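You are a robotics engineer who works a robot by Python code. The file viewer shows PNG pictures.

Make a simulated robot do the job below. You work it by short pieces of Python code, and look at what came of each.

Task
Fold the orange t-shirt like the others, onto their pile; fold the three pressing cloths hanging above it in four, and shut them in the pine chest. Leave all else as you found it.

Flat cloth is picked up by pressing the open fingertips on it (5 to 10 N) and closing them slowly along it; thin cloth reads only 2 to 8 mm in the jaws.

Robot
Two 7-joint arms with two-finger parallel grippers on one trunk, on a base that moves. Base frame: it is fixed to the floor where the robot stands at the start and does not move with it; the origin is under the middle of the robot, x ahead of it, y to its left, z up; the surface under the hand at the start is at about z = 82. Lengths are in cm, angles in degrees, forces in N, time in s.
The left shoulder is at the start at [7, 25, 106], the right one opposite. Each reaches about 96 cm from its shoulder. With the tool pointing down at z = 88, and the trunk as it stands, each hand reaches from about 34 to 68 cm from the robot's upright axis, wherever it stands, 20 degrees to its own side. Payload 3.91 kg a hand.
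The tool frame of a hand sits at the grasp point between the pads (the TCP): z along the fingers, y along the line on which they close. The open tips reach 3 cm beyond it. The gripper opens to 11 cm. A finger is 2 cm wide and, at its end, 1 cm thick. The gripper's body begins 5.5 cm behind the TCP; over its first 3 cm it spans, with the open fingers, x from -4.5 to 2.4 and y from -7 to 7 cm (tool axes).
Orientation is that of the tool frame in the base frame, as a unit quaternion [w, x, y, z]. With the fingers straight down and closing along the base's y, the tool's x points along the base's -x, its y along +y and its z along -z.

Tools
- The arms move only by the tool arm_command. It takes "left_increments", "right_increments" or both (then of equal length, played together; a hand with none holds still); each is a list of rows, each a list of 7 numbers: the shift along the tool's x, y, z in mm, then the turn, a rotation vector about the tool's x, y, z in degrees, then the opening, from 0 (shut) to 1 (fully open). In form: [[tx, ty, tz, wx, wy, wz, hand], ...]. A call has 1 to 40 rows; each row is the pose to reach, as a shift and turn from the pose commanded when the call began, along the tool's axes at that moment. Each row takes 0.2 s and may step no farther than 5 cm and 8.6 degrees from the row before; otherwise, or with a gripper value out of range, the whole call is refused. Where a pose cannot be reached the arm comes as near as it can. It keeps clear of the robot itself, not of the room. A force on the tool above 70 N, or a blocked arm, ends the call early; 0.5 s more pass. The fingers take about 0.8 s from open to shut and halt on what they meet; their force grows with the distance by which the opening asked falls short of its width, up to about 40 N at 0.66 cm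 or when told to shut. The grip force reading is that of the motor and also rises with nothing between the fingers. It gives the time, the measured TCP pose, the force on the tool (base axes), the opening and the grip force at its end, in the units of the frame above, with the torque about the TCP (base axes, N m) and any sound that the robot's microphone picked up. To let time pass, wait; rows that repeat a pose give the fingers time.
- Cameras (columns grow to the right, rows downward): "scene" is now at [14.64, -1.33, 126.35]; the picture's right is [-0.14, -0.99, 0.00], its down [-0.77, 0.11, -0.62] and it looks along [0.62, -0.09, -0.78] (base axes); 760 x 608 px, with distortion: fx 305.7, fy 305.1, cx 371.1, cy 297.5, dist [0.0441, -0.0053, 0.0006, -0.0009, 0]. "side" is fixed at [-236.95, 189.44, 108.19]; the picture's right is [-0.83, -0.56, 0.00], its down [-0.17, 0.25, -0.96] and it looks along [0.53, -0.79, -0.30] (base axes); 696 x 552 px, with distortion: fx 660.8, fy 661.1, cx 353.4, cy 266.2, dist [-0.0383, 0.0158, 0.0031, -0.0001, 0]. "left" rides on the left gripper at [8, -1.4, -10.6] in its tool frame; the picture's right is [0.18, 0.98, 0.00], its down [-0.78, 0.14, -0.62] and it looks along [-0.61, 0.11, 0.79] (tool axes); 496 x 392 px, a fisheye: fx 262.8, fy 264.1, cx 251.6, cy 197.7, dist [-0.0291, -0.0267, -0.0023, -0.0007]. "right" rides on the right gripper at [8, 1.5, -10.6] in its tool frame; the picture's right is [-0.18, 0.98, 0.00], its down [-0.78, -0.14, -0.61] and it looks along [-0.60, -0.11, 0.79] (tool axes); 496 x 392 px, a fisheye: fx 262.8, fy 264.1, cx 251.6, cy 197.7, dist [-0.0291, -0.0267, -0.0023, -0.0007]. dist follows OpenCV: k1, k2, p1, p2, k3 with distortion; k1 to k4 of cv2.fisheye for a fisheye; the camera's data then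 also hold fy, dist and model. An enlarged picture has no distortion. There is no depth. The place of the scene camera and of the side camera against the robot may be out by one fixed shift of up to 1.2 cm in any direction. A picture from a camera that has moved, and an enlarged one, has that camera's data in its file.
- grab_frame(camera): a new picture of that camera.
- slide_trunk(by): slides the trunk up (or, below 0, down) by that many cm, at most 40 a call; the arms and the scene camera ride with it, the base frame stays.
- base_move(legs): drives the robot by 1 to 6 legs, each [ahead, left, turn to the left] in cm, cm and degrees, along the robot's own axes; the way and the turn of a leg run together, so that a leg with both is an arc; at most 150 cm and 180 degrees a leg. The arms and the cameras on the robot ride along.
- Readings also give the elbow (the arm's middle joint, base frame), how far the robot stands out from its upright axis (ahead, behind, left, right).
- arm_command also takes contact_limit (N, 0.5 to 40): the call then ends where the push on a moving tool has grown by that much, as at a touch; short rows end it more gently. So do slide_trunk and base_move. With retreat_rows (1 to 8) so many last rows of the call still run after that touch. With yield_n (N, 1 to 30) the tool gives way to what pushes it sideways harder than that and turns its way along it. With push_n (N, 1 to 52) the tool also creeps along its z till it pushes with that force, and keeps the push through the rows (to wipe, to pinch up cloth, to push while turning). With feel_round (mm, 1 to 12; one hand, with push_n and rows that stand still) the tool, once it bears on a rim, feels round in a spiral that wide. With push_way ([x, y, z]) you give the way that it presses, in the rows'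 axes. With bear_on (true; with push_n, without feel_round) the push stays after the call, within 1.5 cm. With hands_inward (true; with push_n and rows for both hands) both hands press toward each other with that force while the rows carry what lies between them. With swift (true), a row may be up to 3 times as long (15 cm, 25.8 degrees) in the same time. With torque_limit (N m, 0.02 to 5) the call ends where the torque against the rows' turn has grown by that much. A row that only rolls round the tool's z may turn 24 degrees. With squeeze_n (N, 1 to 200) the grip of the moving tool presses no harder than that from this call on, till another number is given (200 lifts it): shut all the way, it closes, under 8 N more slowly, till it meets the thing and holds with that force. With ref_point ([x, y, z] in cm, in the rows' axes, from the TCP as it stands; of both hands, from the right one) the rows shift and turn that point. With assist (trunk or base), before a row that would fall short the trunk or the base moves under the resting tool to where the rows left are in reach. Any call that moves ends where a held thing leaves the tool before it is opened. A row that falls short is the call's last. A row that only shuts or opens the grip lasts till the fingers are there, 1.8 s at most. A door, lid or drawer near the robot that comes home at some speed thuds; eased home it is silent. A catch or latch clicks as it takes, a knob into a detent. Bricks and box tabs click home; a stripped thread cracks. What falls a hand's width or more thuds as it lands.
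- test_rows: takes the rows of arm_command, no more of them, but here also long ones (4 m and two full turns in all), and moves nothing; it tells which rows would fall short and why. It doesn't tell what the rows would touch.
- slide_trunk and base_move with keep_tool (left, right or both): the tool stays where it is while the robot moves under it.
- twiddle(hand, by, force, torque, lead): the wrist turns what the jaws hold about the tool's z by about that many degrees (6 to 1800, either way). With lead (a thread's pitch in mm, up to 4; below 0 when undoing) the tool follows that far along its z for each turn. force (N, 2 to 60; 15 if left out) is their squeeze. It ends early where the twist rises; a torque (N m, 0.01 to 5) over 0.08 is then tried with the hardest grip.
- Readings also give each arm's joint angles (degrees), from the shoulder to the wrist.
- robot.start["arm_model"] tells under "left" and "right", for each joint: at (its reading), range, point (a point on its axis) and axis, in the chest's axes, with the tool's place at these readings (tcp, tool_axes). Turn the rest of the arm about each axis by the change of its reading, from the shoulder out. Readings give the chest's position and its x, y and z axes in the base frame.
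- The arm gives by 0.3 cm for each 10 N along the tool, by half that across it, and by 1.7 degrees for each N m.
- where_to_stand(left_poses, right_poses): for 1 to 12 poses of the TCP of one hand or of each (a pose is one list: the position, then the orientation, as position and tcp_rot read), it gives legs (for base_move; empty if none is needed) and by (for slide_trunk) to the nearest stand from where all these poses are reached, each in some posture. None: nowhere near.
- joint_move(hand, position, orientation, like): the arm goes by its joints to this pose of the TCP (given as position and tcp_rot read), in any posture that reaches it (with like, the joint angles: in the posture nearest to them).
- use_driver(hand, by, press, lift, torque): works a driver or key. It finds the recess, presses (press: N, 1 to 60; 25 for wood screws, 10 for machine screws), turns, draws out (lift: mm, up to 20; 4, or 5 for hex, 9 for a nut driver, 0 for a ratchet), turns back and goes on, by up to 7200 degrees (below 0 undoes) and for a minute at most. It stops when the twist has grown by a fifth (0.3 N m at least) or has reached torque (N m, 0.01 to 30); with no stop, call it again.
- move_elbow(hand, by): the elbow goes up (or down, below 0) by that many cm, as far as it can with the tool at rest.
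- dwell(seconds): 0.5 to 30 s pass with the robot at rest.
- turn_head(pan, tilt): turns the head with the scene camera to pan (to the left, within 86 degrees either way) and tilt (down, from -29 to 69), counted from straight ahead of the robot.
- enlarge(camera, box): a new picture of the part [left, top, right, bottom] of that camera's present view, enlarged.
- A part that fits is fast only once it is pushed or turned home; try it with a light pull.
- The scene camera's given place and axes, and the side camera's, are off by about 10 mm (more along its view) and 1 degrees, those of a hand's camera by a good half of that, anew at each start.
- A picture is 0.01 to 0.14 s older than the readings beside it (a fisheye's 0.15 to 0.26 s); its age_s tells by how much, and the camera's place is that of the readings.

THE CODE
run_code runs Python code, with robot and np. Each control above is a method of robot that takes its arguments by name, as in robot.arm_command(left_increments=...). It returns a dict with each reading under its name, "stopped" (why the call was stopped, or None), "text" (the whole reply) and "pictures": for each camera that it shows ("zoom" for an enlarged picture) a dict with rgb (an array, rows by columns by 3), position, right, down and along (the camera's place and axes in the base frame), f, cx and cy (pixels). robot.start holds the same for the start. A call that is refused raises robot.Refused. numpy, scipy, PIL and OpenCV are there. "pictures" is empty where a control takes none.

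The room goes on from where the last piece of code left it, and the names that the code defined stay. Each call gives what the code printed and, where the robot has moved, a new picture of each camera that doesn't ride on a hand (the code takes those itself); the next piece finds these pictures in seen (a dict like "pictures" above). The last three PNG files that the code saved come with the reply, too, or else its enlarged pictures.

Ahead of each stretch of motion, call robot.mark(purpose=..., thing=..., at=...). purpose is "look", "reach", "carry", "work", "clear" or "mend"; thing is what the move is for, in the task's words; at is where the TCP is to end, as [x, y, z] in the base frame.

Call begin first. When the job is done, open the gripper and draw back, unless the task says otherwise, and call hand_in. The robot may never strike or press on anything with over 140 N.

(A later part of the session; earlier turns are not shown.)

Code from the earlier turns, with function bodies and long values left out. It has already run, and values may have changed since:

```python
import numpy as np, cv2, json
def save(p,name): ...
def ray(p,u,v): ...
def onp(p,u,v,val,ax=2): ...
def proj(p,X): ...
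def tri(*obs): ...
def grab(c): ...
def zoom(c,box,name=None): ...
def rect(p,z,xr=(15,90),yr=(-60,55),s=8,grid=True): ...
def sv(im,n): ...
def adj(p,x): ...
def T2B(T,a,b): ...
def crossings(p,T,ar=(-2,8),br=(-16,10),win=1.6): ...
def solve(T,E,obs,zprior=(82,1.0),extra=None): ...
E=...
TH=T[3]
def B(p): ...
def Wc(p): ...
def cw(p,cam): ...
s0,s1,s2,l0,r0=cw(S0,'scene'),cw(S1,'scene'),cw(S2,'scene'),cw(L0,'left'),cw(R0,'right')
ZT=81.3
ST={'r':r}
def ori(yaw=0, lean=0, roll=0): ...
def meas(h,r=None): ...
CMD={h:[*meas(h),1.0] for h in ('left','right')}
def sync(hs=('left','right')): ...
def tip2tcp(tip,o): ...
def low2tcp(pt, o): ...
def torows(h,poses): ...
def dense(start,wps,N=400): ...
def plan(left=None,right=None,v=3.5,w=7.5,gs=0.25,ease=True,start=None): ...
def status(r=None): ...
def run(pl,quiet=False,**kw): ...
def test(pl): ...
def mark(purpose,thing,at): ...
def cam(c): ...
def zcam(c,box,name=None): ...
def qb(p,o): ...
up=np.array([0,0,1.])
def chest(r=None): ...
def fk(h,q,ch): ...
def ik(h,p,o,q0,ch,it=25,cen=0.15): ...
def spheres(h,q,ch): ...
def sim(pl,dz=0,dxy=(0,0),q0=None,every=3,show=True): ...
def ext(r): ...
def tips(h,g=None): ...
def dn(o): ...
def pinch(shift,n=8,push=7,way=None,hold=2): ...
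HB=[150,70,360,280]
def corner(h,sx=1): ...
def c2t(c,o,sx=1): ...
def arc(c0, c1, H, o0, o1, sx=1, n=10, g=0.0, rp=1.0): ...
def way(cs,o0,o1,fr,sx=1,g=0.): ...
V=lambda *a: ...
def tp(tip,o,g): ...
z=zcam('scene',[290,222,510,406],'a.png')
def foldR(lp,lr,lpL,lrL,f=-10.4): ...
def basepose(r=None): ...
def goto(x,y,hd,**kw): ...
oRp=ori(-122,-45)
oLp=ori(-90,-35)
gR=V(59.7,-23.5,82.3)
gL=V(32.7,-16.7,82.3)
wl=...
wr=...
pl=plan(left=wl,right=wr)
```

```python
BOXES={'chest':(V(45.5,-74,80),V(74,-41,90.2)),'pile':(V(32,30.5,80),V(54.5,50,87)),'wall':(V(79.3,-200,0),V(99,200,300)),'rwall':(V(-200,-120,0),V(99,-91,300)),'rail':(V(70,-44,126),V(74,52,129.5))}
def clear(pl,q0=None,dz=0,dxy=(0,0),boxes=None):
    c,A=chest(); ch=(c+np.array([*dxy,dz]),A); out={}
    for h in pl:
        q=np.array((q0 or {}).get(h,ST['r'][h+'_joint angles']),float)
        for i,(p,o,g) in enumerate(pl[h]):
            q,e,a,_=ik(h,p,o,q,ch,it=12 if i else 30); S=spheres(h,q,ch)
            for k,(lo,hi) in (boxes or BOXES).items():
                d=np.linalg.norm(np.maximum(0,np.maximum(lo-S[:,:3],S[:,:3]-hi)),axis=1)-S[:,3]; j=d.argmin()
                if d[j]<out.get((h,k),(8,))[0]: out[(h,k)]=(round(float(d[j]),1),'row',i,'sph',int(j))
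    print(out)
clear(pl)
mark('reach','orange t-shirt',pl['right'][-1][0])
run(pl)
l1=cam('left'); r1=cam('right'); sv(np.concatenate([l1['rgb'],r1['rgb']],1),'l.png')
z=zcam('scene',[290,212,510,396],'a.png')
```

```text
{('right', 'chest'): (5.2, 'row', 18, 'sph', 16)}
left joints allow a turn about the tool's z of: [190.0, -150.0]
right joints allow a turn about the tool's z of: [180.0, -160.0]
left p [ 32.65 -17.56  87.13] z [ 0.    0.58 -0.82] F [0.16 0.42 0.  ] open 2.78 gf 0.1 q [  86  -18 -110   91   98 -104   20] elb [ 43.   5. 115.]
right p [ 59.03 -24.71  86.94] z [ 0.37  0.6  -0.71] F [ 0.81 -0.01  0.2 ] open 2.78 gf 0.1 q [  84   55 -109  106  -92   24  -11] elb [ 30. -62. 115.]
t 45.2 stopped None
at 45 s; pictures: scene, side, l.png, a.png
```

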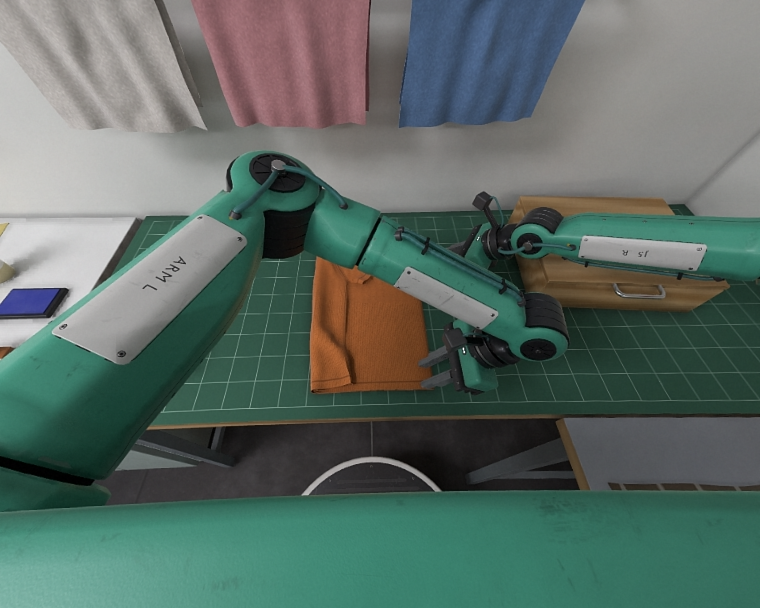

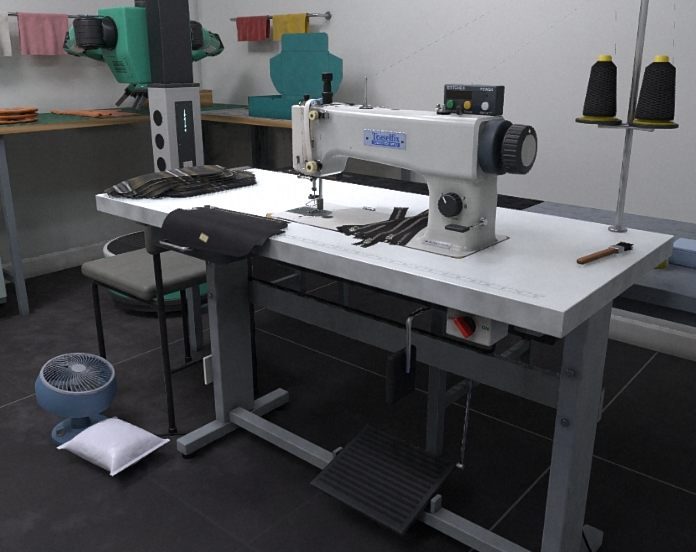

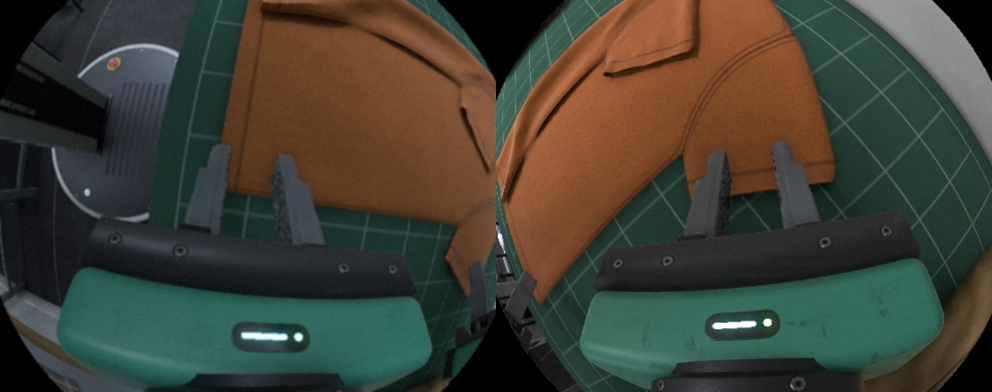

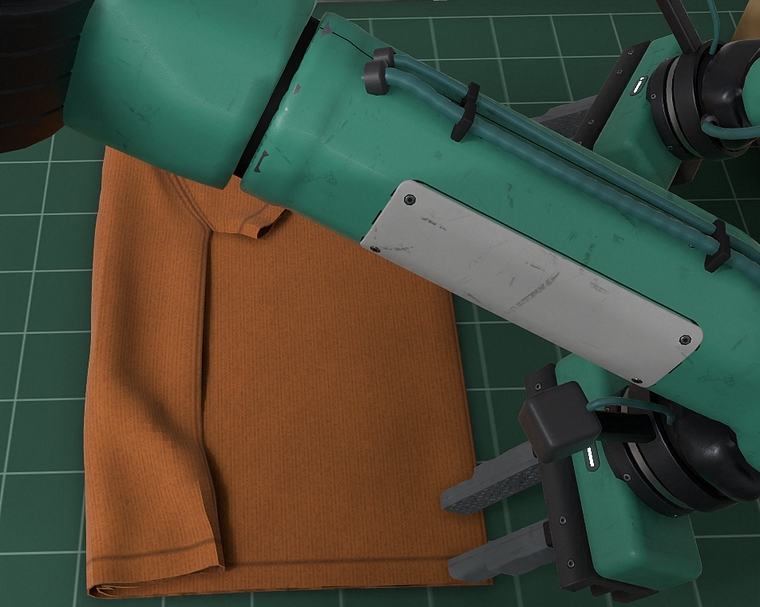

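```python
E0={k:v.copy() for k,v in E.items()}
E['left']=E0['left']+[0,0.55,0,0,0,0]; E['right']=E0['right']+[-0.23,0.25,0,0,0,0]
ZT=81.75
zl=zcam('left',HB,'l.png'); zr=zcam('right',HB,'r.png')
print(proj(zl,tips('left')));print(proj(zr,tips('right')))
l1=cam('left'); r1=cam('right')
print('hem',onp(l1,228,191,ZT+.3),onp(l1,340,207,ZT+.3),onp(l1,240,60,ZT+.3))
print('cuff',onp(r1,835-496,181,ZT+.3),onp(r1,690-496,199,ZT+.3),'pit',onp(r1,683-496,153,ZT+.3))
print(corner('left',-1),corner('right',-1))
```

```text
[[198.08 206.37]
 [189.1  264.53]
 [293.06 222.52]
 [277.3  278.41]]
[[193.93 211.48]
 [208.14 265.83]
 [285.45 196.15]
 [293.24 252.58]]
hem [ 31.53 -17.6   82.05] [ 40.06 -17.48  82.05] [30.73 -7.71 82.05]
cuff [ 64.06 -27.32  82.05] [ 55.04 -21.37  82.05] pit [ 56.77 -18.12  82.05]
[ 32.66 -16.65  84.1 ] [ 59.77 -23.5   84.11]
at 45 s; pictures: l.png, r.png
```

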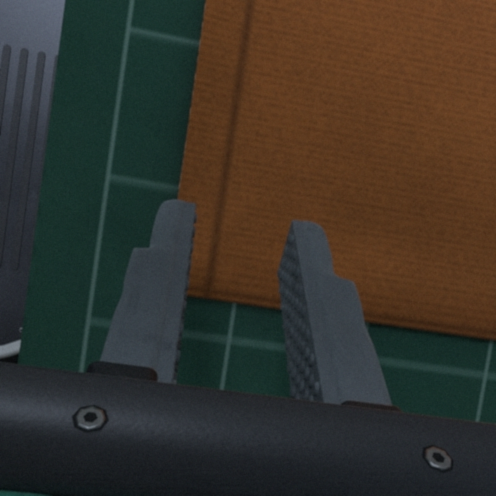

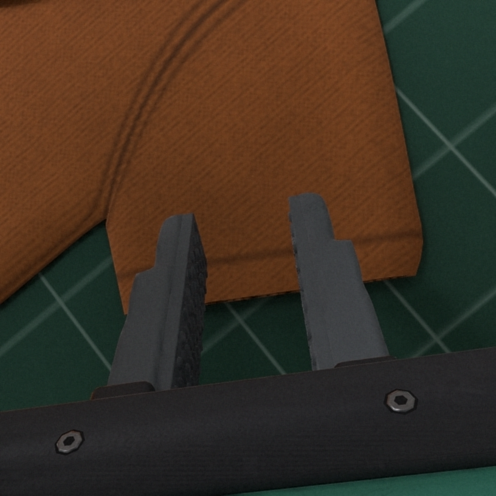

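```python
gR=V(60.5,-23.8,82.3); gL=V(33.4,-16.7,82.3)
pR=c2t(gR,oRp,-1); pL=c2t(gL,oLp,-1)
wy=dn(ori(-90,-40))
mark('reach','orange t-shirt',pR)
r=run({'left':[(pL+0.7*up,oLp,.25)]+[(pL+0.3*up,oLp,.25)]*6,'right':[(pR+0.7*up,oRp,.25)]+[(pR+0.3*up,oRp,.25)]*6},push_n=7,push_way=wy)
print(corner('left',-1),corner('right',-1))
fz=[Wc(r[h+'_wrist_force'])[2] for h in ('left','right')]
if min(fz)>4:
    mark('work','orange t-shirt',pR)
    r=pinch({'left':[1.1,0,0],'right':[0,0,0]},n=7,way=wy)
zl=zcam('left',HB); zr=zcam('right',HB); sv(np.concatenate([zl['rgb'],zr['rgb']],1),'l.png')
z=zcam('scene',[290,212,510,396],'a.png')
```

```text
left joints allow a turn about the tool's z of: [190.0, -150.0]
right joints allow a turn about the tool's z of: [310.0, -150.0]
left p [ 33.4  -17.64  85.72] z [ 0.    0.58 -0.82] F [0.16 1.32 6.  ] open 2.78 gf 0.0 q [  85  -18 -111   89   96 -104   19] elb [ 42.   5. 114.]
right p [ 59.8  -24.87  84.91] z [ 0.38  0.6  -0.7 ] F [-0.51 -0.86  7.1 ] open 2.78 gf 0.1 q [  81   54 -108  102  -90   22  -15] elb [ 30. -62. 114.]
t 46.8 stopped None
[ 33.41 -16.73  82.69] [ 60.55 -23.65  82.09]
left joints allow a turn about the tool's z of: [180.0, -150.0]
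right joints allow a turn about the tool's z of: [310.0, -150.0]
left p [ 34.44 -17.65  85.72] z [ 0.    0.58 -0.82] F [-1.17  1.58  8.8 ] open 0.14 gf 27.0 q [  85  -18 -111   88   96 -104   17] elb [ 43.   5. 114.]
right p [ 59.81 -24.87  84.91] z [ 0.38  0.6  -0.7 ] F [1.63 0.78 5.5 ] open 0.26 gf 30.2 q [  81   54 -108  103  -91   22  -14] elb [ 30. -62. 113.]
t 48.9 stopped None
at 49 s; pictures: scene, side, l.png, a.png
```

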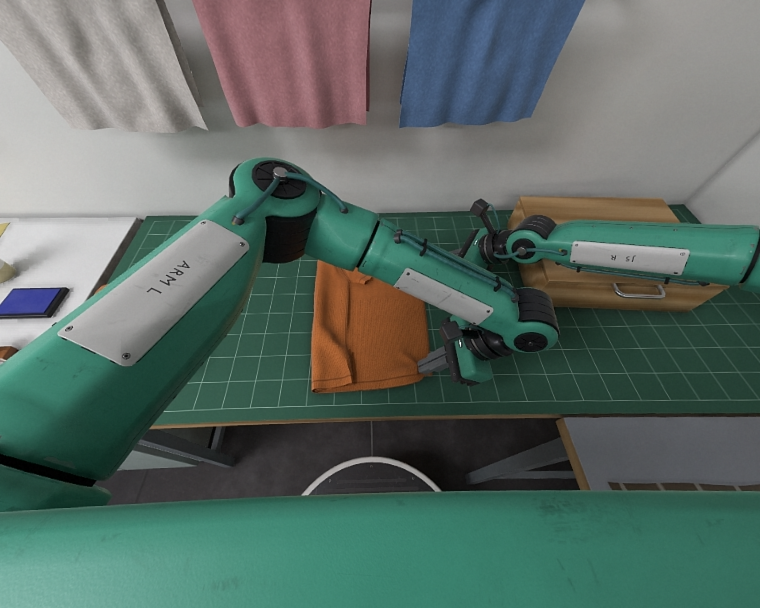

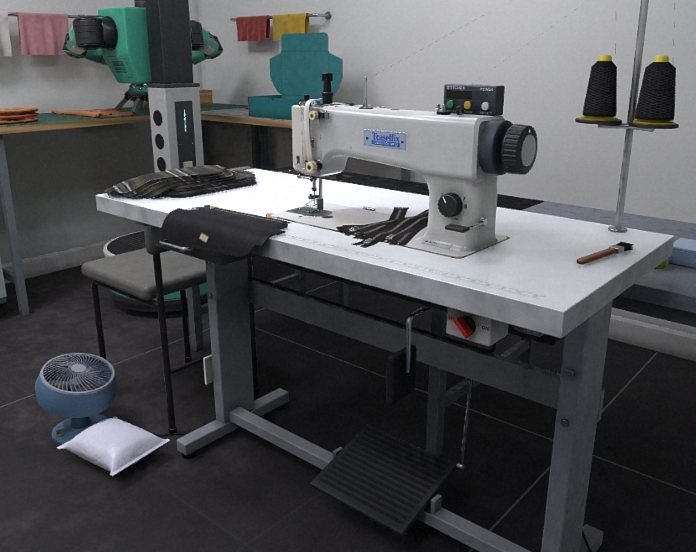

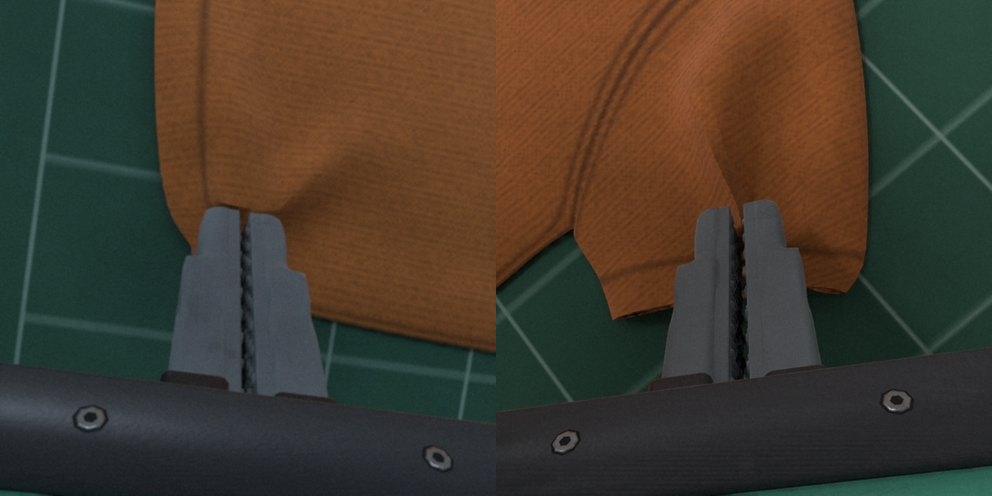

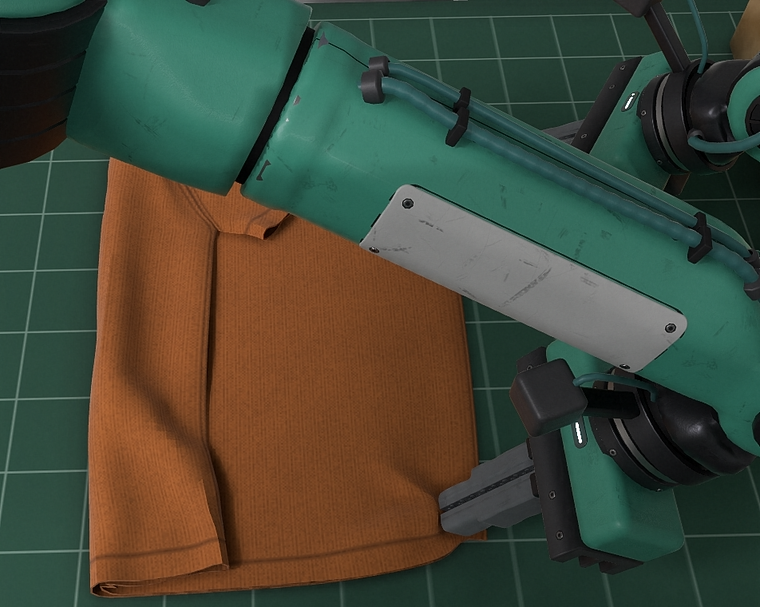

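```python
zl0,zr0=82.6,82.15
oR2=ori(-58,44); oL2=ori(-90,44)
wr=way([[60.5,-21.3,zr0+2.8],[60.5,-14.5,zr0+4.8],[60.5,-8,zr0+4.8],[60.4,-2.4,zr0+3.0]],CMD['right'][1],oR2,[.15,.45,.75,1],sx=-1)
wl=way([[34.4,-16.3,zl0+1.3],[34.3,-14.4,zl0+2.3],[34.1,-11.8,zl0+2.5],[33.9,-9.2,zl0+2.2]],CMD['left'][1],oL2,[.2,.5,.8,1],sx=-1)
pl=plan(left=wl,right=wr,v=2.0,w=6)
test(pl); q=sim(pl,show=False)
mark('work','orange t-shirt',pl['right'][-1][0])
run(pl)
zl=cam('left'); zr=cam('right'); sv(np.concatenate([zl['rgb'],zr['rgb']],1),'l.png')
z=zcam('scene',[270,212,490,406],'a.png')
sv(rect(z,ZT+.6,xr=(25,80),yr=(-30,25),s=14),'b.png')
```

```text
20 every row is in reach
{'err': 0.0, 'gap': 6.8, 'table': 3.6, 'xmax': 60.3}
left joints allow a turn about the tool's z of: [190.0, -150.0]
right joints allow a turn about the tool's z of: [180.0, -160.0]
stopped in row 5 (left hand): the held thing left the tool; the commanded pose is now the measured one
left p [ 34.49 -15.71  87.06] z [ 0.    0.24 -0.97] F [0.1  0.01 0.1 ] open 0.0 gf 13.2 q [  86   -5 -105  104   87  -90   20] elb [ 45.  14. 114.]
right p [ 59.86 -20.58  88.2 ] z [ 0.28  0.38 -0.88] F [0.39 0.14 0.1 ] open 0.26 gf 29.9 q [  91   44 -111  104  -99   42  -10] elb [ 35. -57. 118.]
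t 50.2 stopped stopped in row 5 (left hand): the held thing left the tool; the commanded pose is now the measured one
at 50 s; pictures: scene, side, l.png, a.png, b.png
```

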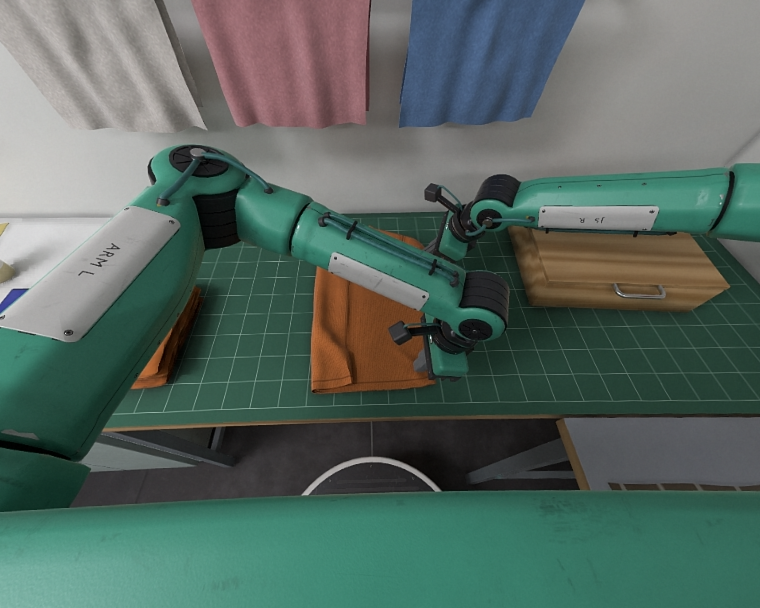

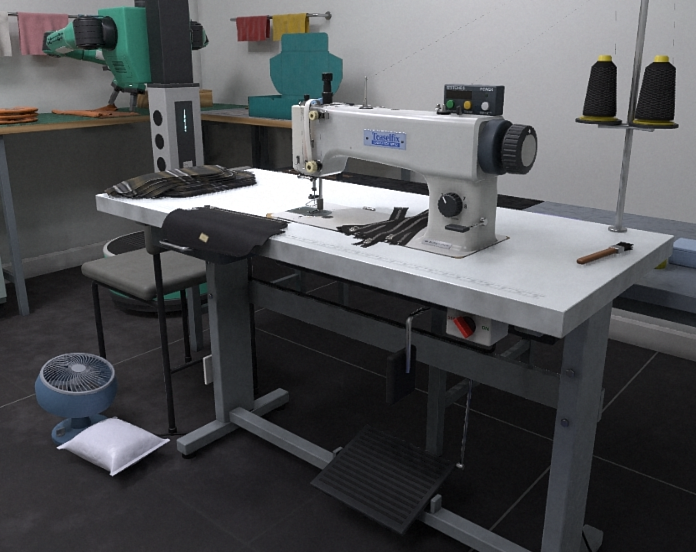

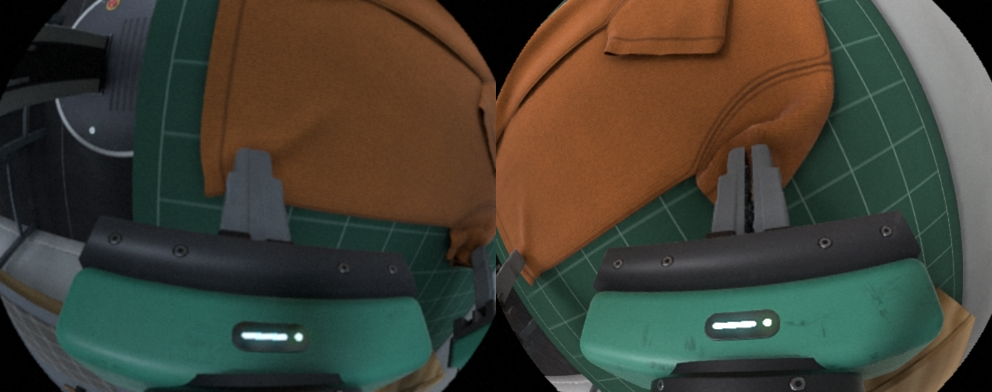

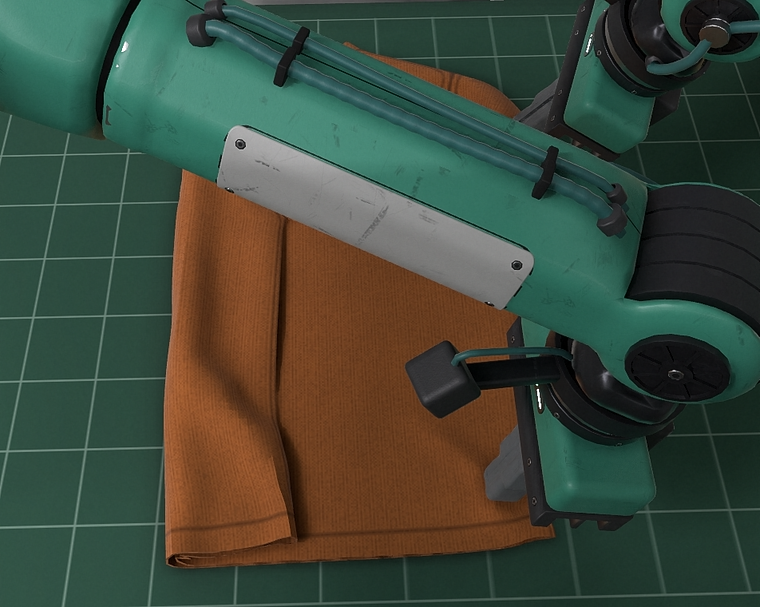

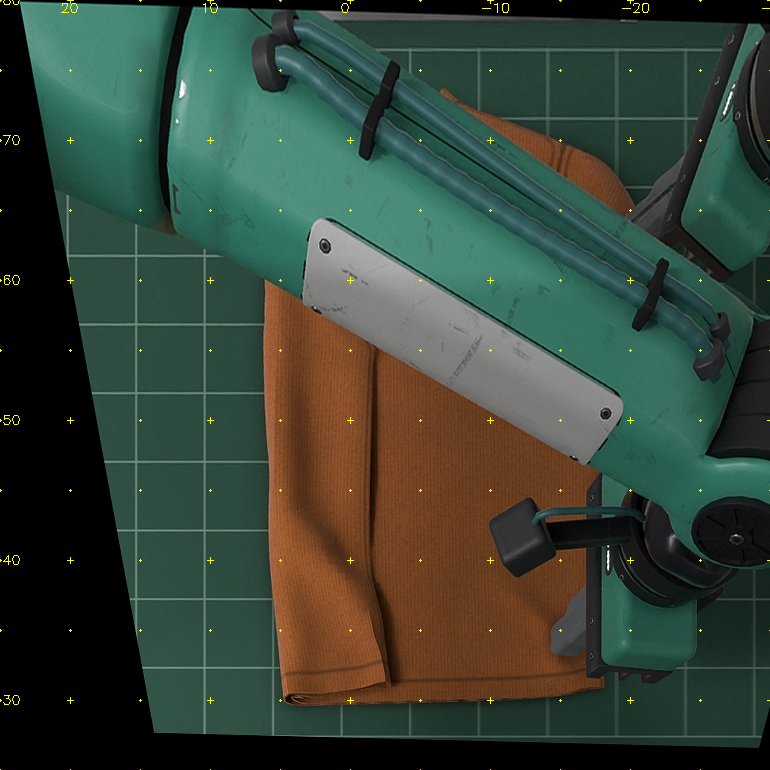

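```python
print('hem',onp(zl,205,195,ZT+.3),onp(zl,340,215,ZT+.3),onp(zl,205,100,ZT+.3))
oLp=ori(-90,-28)
hc=onp(zl,205,195,ZT+.3); he=onp(zl,340,215,ZT+.3)
gL=V(hc[0]+0.2+1+1.95,he[1]+1.0,82.6); pL=c2t(gL,oLp,-1); print(gL)
mark('mend','orange t-shirt',pL)
run(plan(left=[(pL+1.0*up,oLp,.36)],gs=0.12,ease=False),quiet=True)
r=run({'left':[(pL+0.3*up,oLp,.36)]*5},push_n=7,push_way=dn(oLp))
if Wc(r['left_wrist_force'])[2]>4: r=pinch({'left':[1.6,0,0]},n=9)
zl=zcam('left',HB,'l.png')
z=zcam('scene',[290,212,510,396],'a.png')
```

```text
hem [ 31.75 -18.32  82.05] [ 42.23 -18.31  82.05] [ 30.85 -11.72  82.05]
[ 34.9  -17.31  82.6 ]
left joints allow a turn about the tool's z of: [180.0, -160.0]
left joints allow a turn about the tool's z of: [180.0, -160.0]
left p [ 34.91 -17.97  85.78] z [-0.    0.47 -0.88] F [0.19 1.03 5.6 ] open 4.0 gf 0.1 q [  85  -15 -109   91   93 -100   17] elb [ 43.   8. 114.]
right p [ 59.84 -20.66  88.15] z [ 0.28  0.39 -0.88] F [0.2  0.02 0.1 ] open 0.26 gf 30.2 q [  91   44 -111  104  -99   42  -10] elb [ 35. -57. 118.]
t 52.8 stopped None
left joints allow a turn about the tool's z of: [180.0, -160.0]
left p [ 36.38 -17.98  85.77] z [ 0.    0.47 -0.88] F [-1.53 -0.77  7.5 ] open 0.38 gf 11.1 q [  85  -14 -109   89   92 -100   15] elb [ 43.   8. 114.]
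right p [ 59.82 -20.67  88.19] z [ 0.28  0.39 -0.88] F [0.3  0.03 0.2 ] open 0.26 gf 30.1 q [  91   44 -111  104  -99   42  -10] elb [ 35. -57. 118.]
t 55.2 stopped None
at 55 s; pictures: scene, side, l.png, a.png
```

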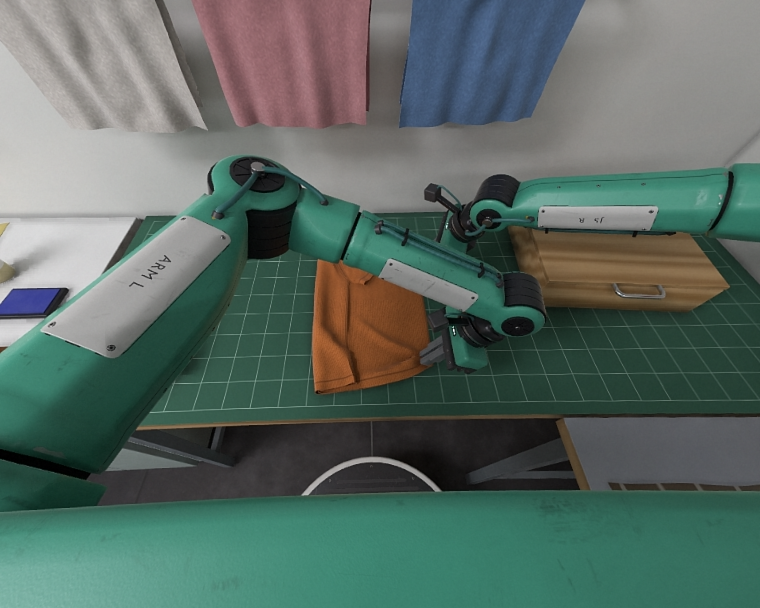

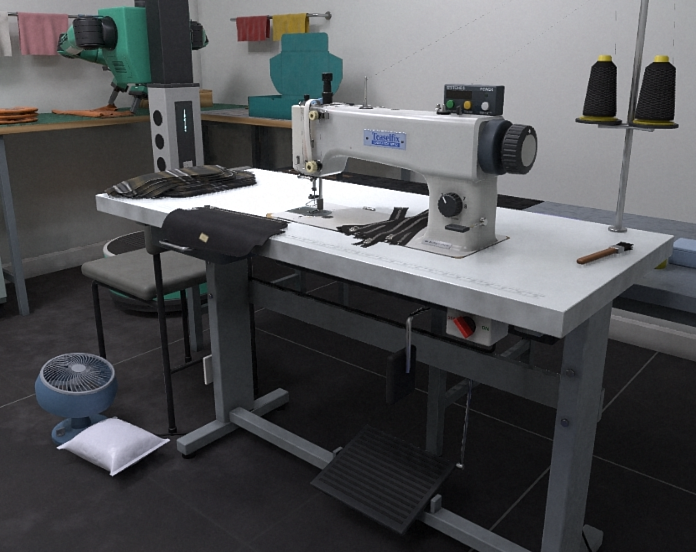

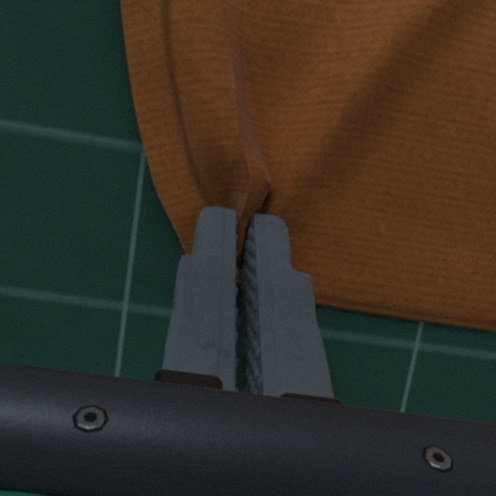

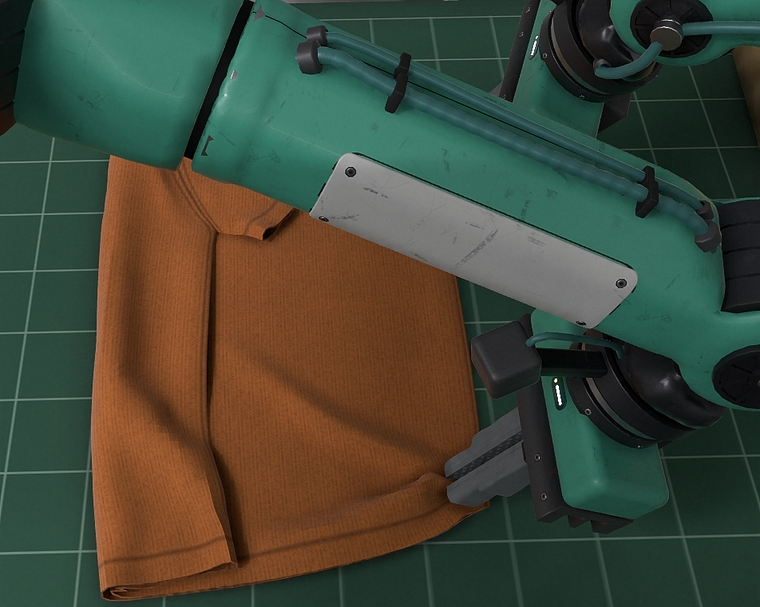

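```python
print(corner('left',-1),corner('right',-1))
wr=way([[60.5,-18,zr0+4.0],[60.5,-13,zr0+4.8],[60.5,-8,zr0+4.8],[60.4,-2.4,zr0+3.0]],CMD['right'][1],oR2,[.1,.4,.72,1],sx=-1)
wl=way([[36.3,-16.8,zl0+1.3],[36.1,-14.6,zl0+2.3],[35.8,-11.8,zl0+2.5],[35.6,-9.0,zl0+2.2]],CMD['left'][1],oL2,[.2,.5,.8,1],sx=-1)
pl=plan(left=wl,right=wr,v=2.0,w=6)
test(pl)
mark('work','orange t-shirt',pl['right'][-1][0])
run(pl)
zl=cam('left'); zr=cam('right'); sv(np.concatenate([zl['rgb'],zr['rgb']],1),'l.png')
z=zcam('scene',[270,212,490,406],'a.png')
sv(rect(z,ZT+.6,xr=(25,80),yr=(-30,25),s=14),'b.png')
```

```text
[ 36.39 -17.44  82.65] [ 60.41 -20.38  85.1 ]
17 every row is in reach
left joints allow a turn about the tool's z of: [290.0, -220.0]
right joints allow a turn about the tool's z of: [220.0, -130.0]
left p [35.75 -6.13 85.97] z [-0.   -0.7  -0.72] F [ 0.36 -0.56  1.  ] open 0.38 gf 10.0 q [  68   40 -100  128   59  -38    3] elb [ 35.  44. 106.]
right p [58.96 -0.17 86.62] z [ 0.37 -0.59 -0.72] F [-0.78 -0.18 -0.8 ] open 0.26 gf 28.8 q [  92  -12 -123   72 -104   94  -35] elb [ 44. -20. 119.]
t 59.8 stopped None
at 60 s; pictures: scene, side, l.png, a.png, b.png
```

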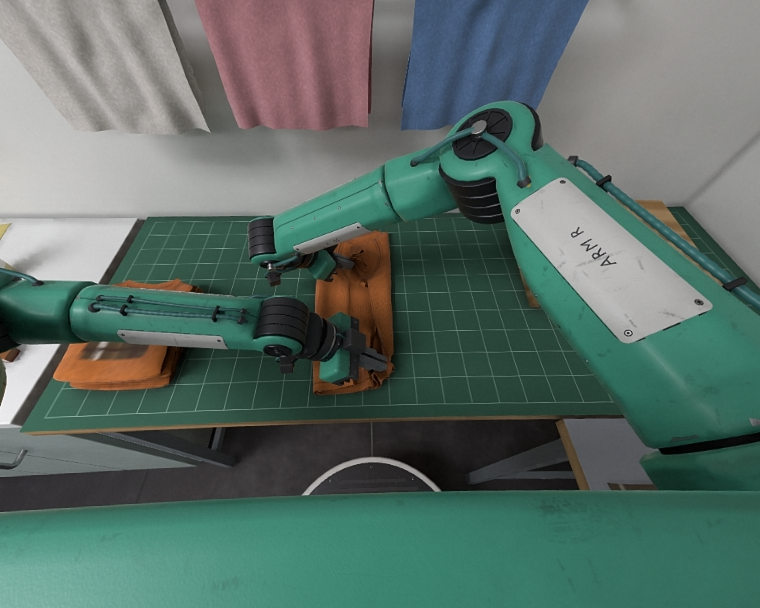

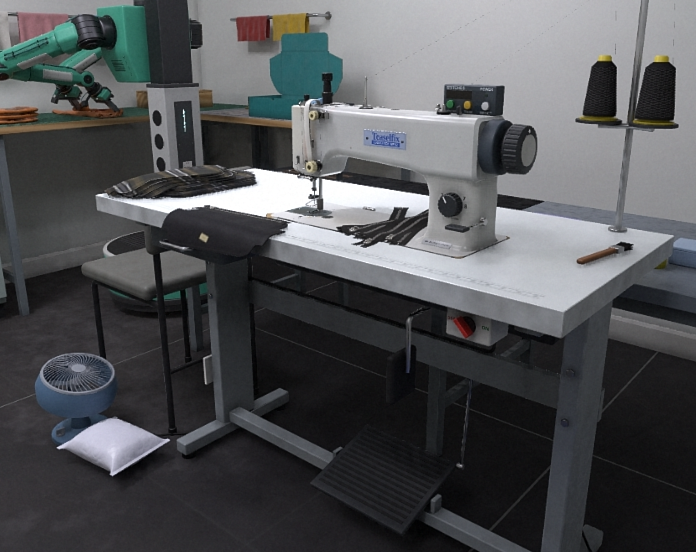

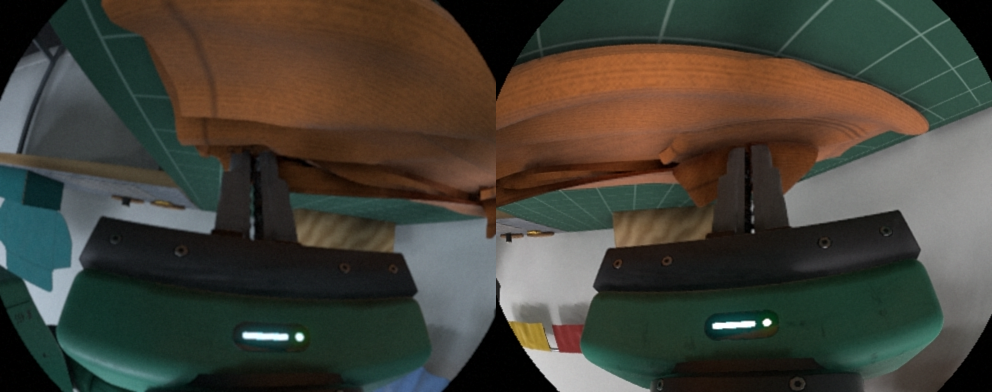

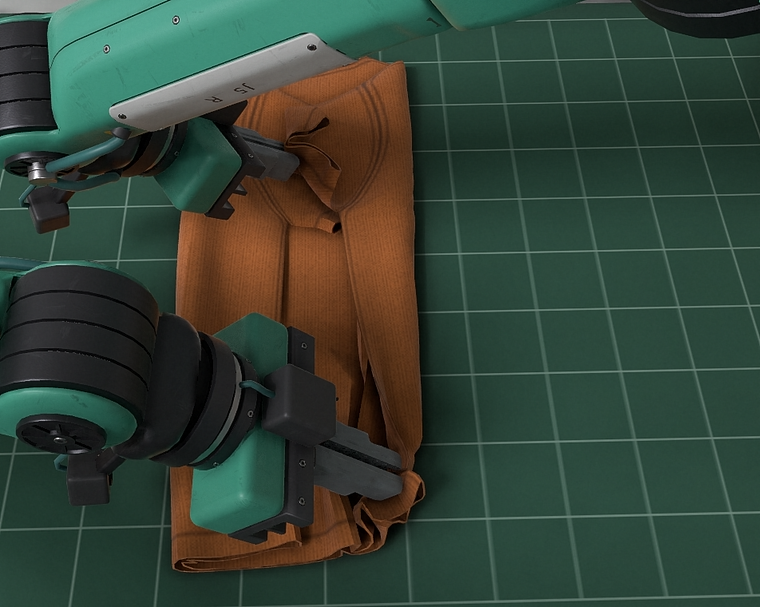

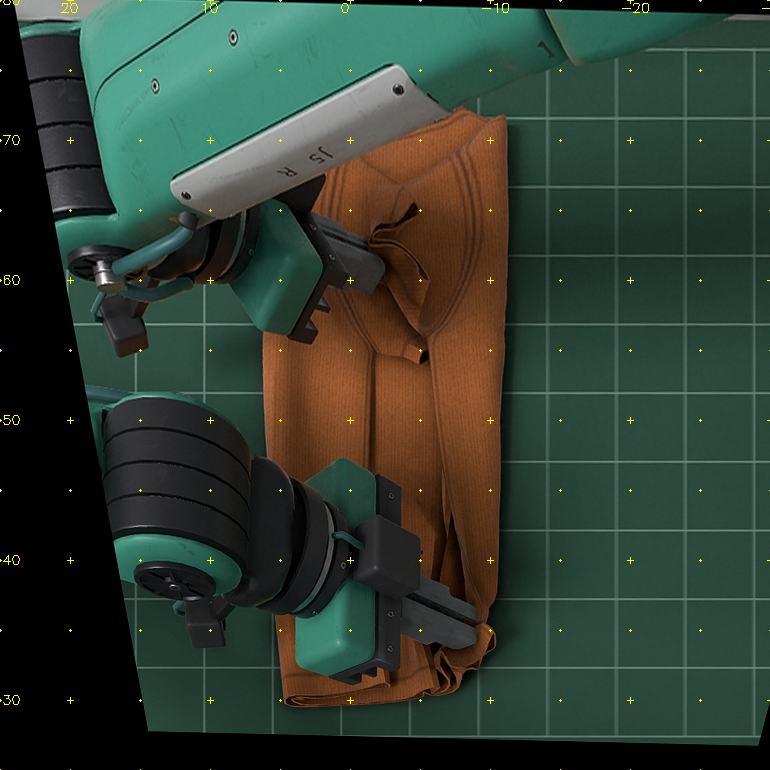

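```python
z2=zcam('scene',[300,310,427,412],'a.png'); zs_=zoom('side',[40,80,156,150],'b.png'); z3=zcam('left',[150,90,350,250],'c.png')
```

```text
at 60 s; pictures: a.png, b.png, c.png
```

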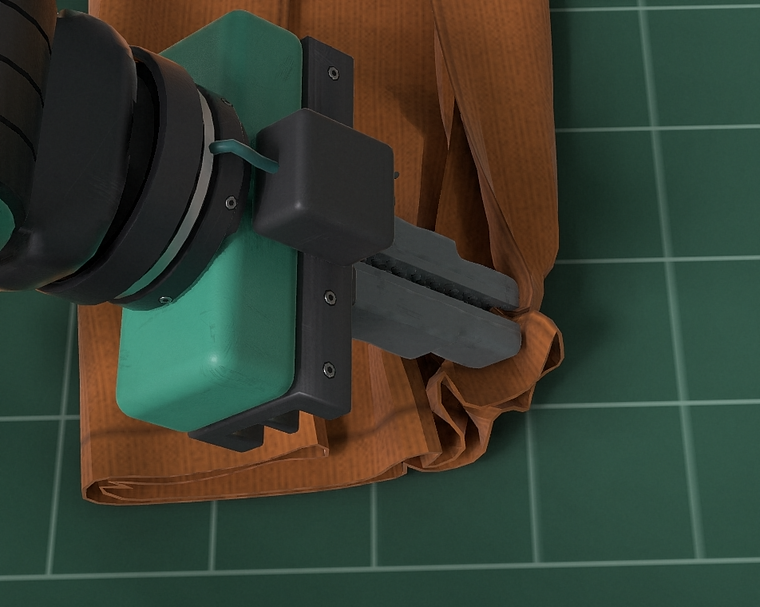

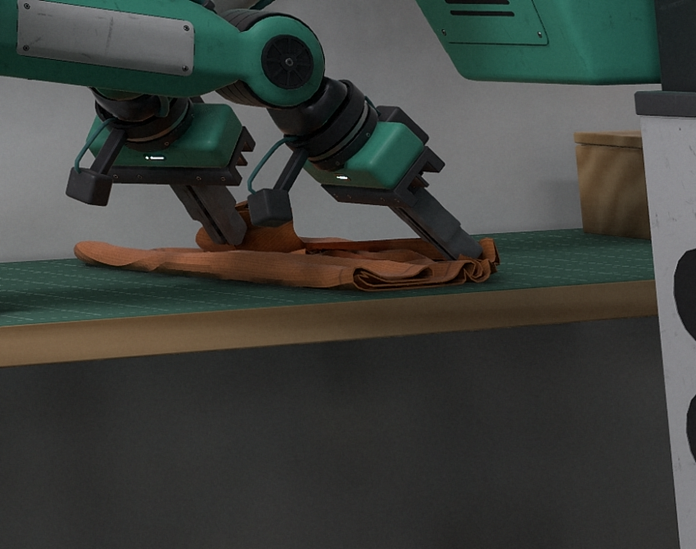

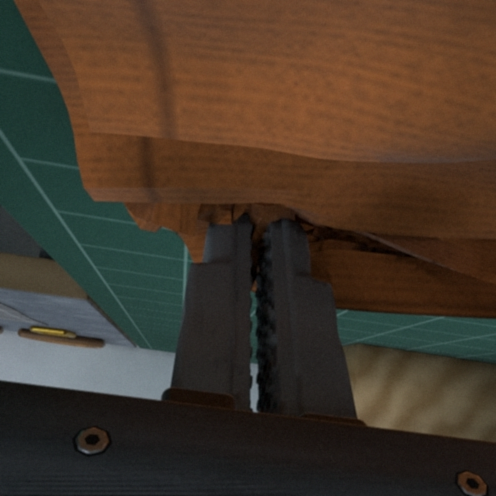

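```python
def cp(c,o,g=0.,sx=-1): return (c2t(c,o,sx),o,g)
wl=[cp([35.5,-12,zl0+3.8],ori(-90,36)),cp([35.2,-15.0,zl0+3.2],ori(-90,18)),cp([35.2,-16.6,zl0+2.0],ori(-90,5))]
pl=plan(left=wl,v=2.0,w=6); test(pl)
mark('mend','orange t-shirt',pl['left'][-1][0])
run(pl)
z2=zcam('scene',[300,290,460,418],'a.png'); zs_=zoom('side',[40,80,156,150],'b.png'); z3=zcam('left',[100,20,400,260],'c.png')
```

```text
10 every row is in reach
left joints allow a turn about the tool's z of: [190.0, -170.0]
left p [ 35.34 -15.37  87.25] z [-0.   -0.09 -1.  ] F [ 1.94  0.71 -0.2 ] open 0.38 gf 9.9 q [  81    6 -102  113   75  -77   19] elb [ 45.  22. 112.]
right p [58.91 -0.21 86.62] z [ 0.37 -0.59 -0.72] F [-2.2  -1.04 -1.1 ] open 0.26 gf 29.4 q [  92  -12 -123   72 -104   94  -35] elb [ 44. -20. 119.]
t 62.0 stopped None
at 62 s; pictures: scene, side, a.png, b.png, c.png
```

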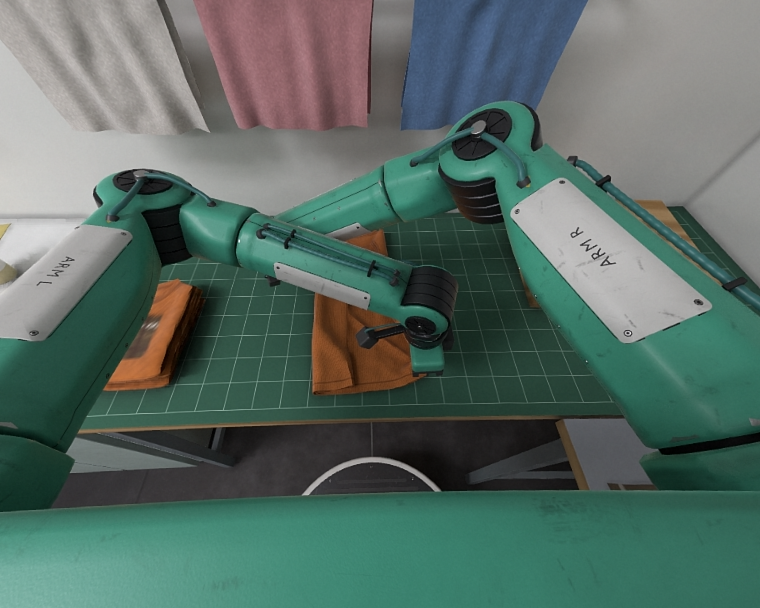

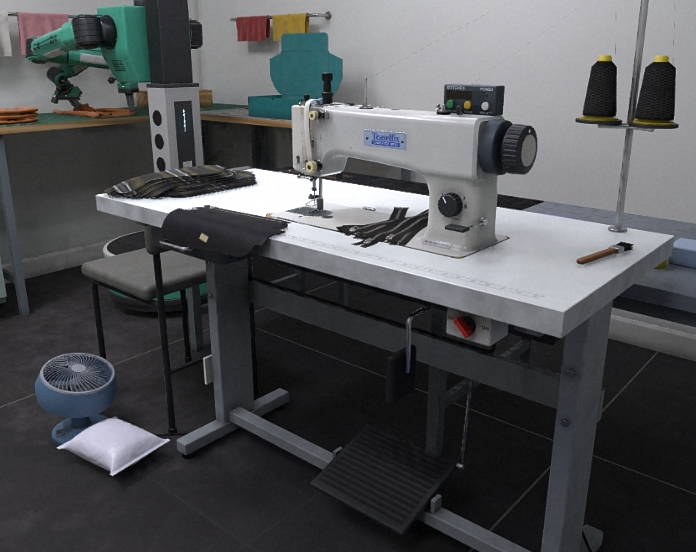

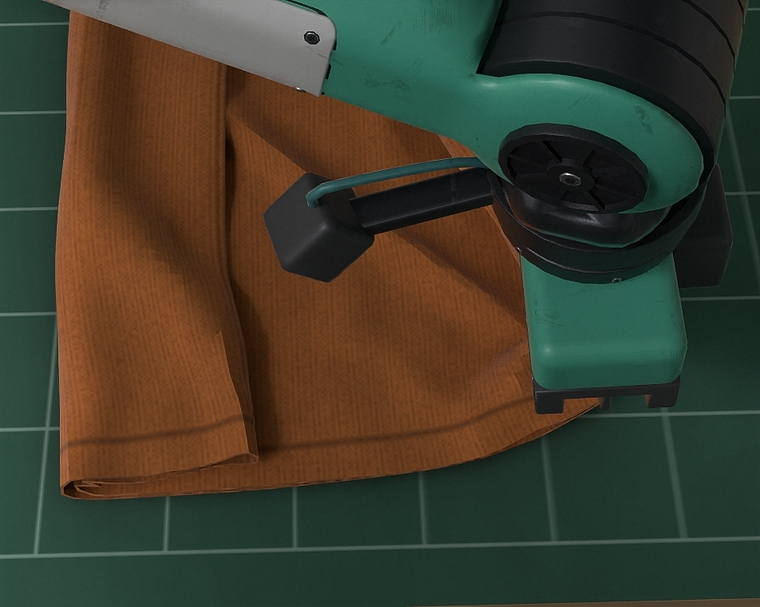

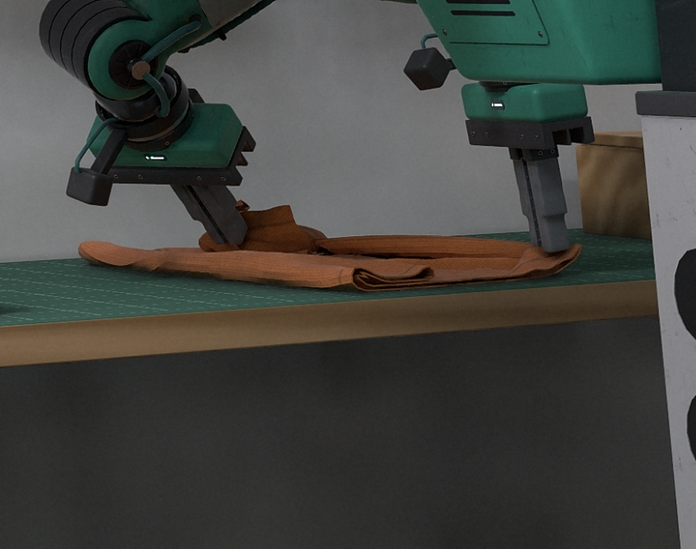

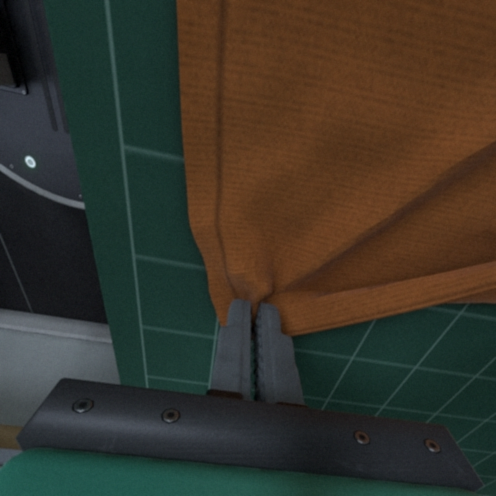

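```python
wl=[cp([35.6,-15.4,zl0+3.3],ori(-90,32)),cp([35.8,-12.4,zl0+4.7],ori(-90,48)),cp([35.8,-9.4,zl0+4.6],ori(-90,53)),cp([35.8,-7.2,zl0+3.7],ori(-90,53))]
pl=plan(left=wl,v=1.6,w=6); test(pl); q=sim(pl,show=False)
mark('work','orange t-shirt',pl['left'][-1][0])
run(pl)
z2=zcam('scene',[300,290,460,418],'a.png'); zs_=zoom('side',[40,80,156,150],'b.png')
z=zcam('scene',[270,212,490,406]); sv(rect(z,ZT+.6,xr=(25,80),yr=(-30,25),s=14),'c.png')
```

```text
13 every row is in reach
{'err': 0.0, 'gap': -0.8, 'table': 2.5, 'xmax': 55.1}
left joints allow a turn about the tool's z of: [310.0, -230.0]
left p [35.95 -4.16 87.07] z [ 0.  -0.8 -0.6] F [ 0.58 -0.74  0.1 ] open 0.38 gf 10.2 q [  67   46 -102  128   64  -26   -6] elb [ 32.  47. 107.]
right p [58.94 -0.14 86.62] z [ 0.37 -0.59 -0.72] F [-0.69 -0.17 -0.9 ] open 0.26 gf 29.0 q [  93  -12 -123   72 -104   94  -35] elb [ 44. -20. 119.]
t 65.2 stopped None
at 65 s; pictures: scene, side, a.png, b.png, c.png
```

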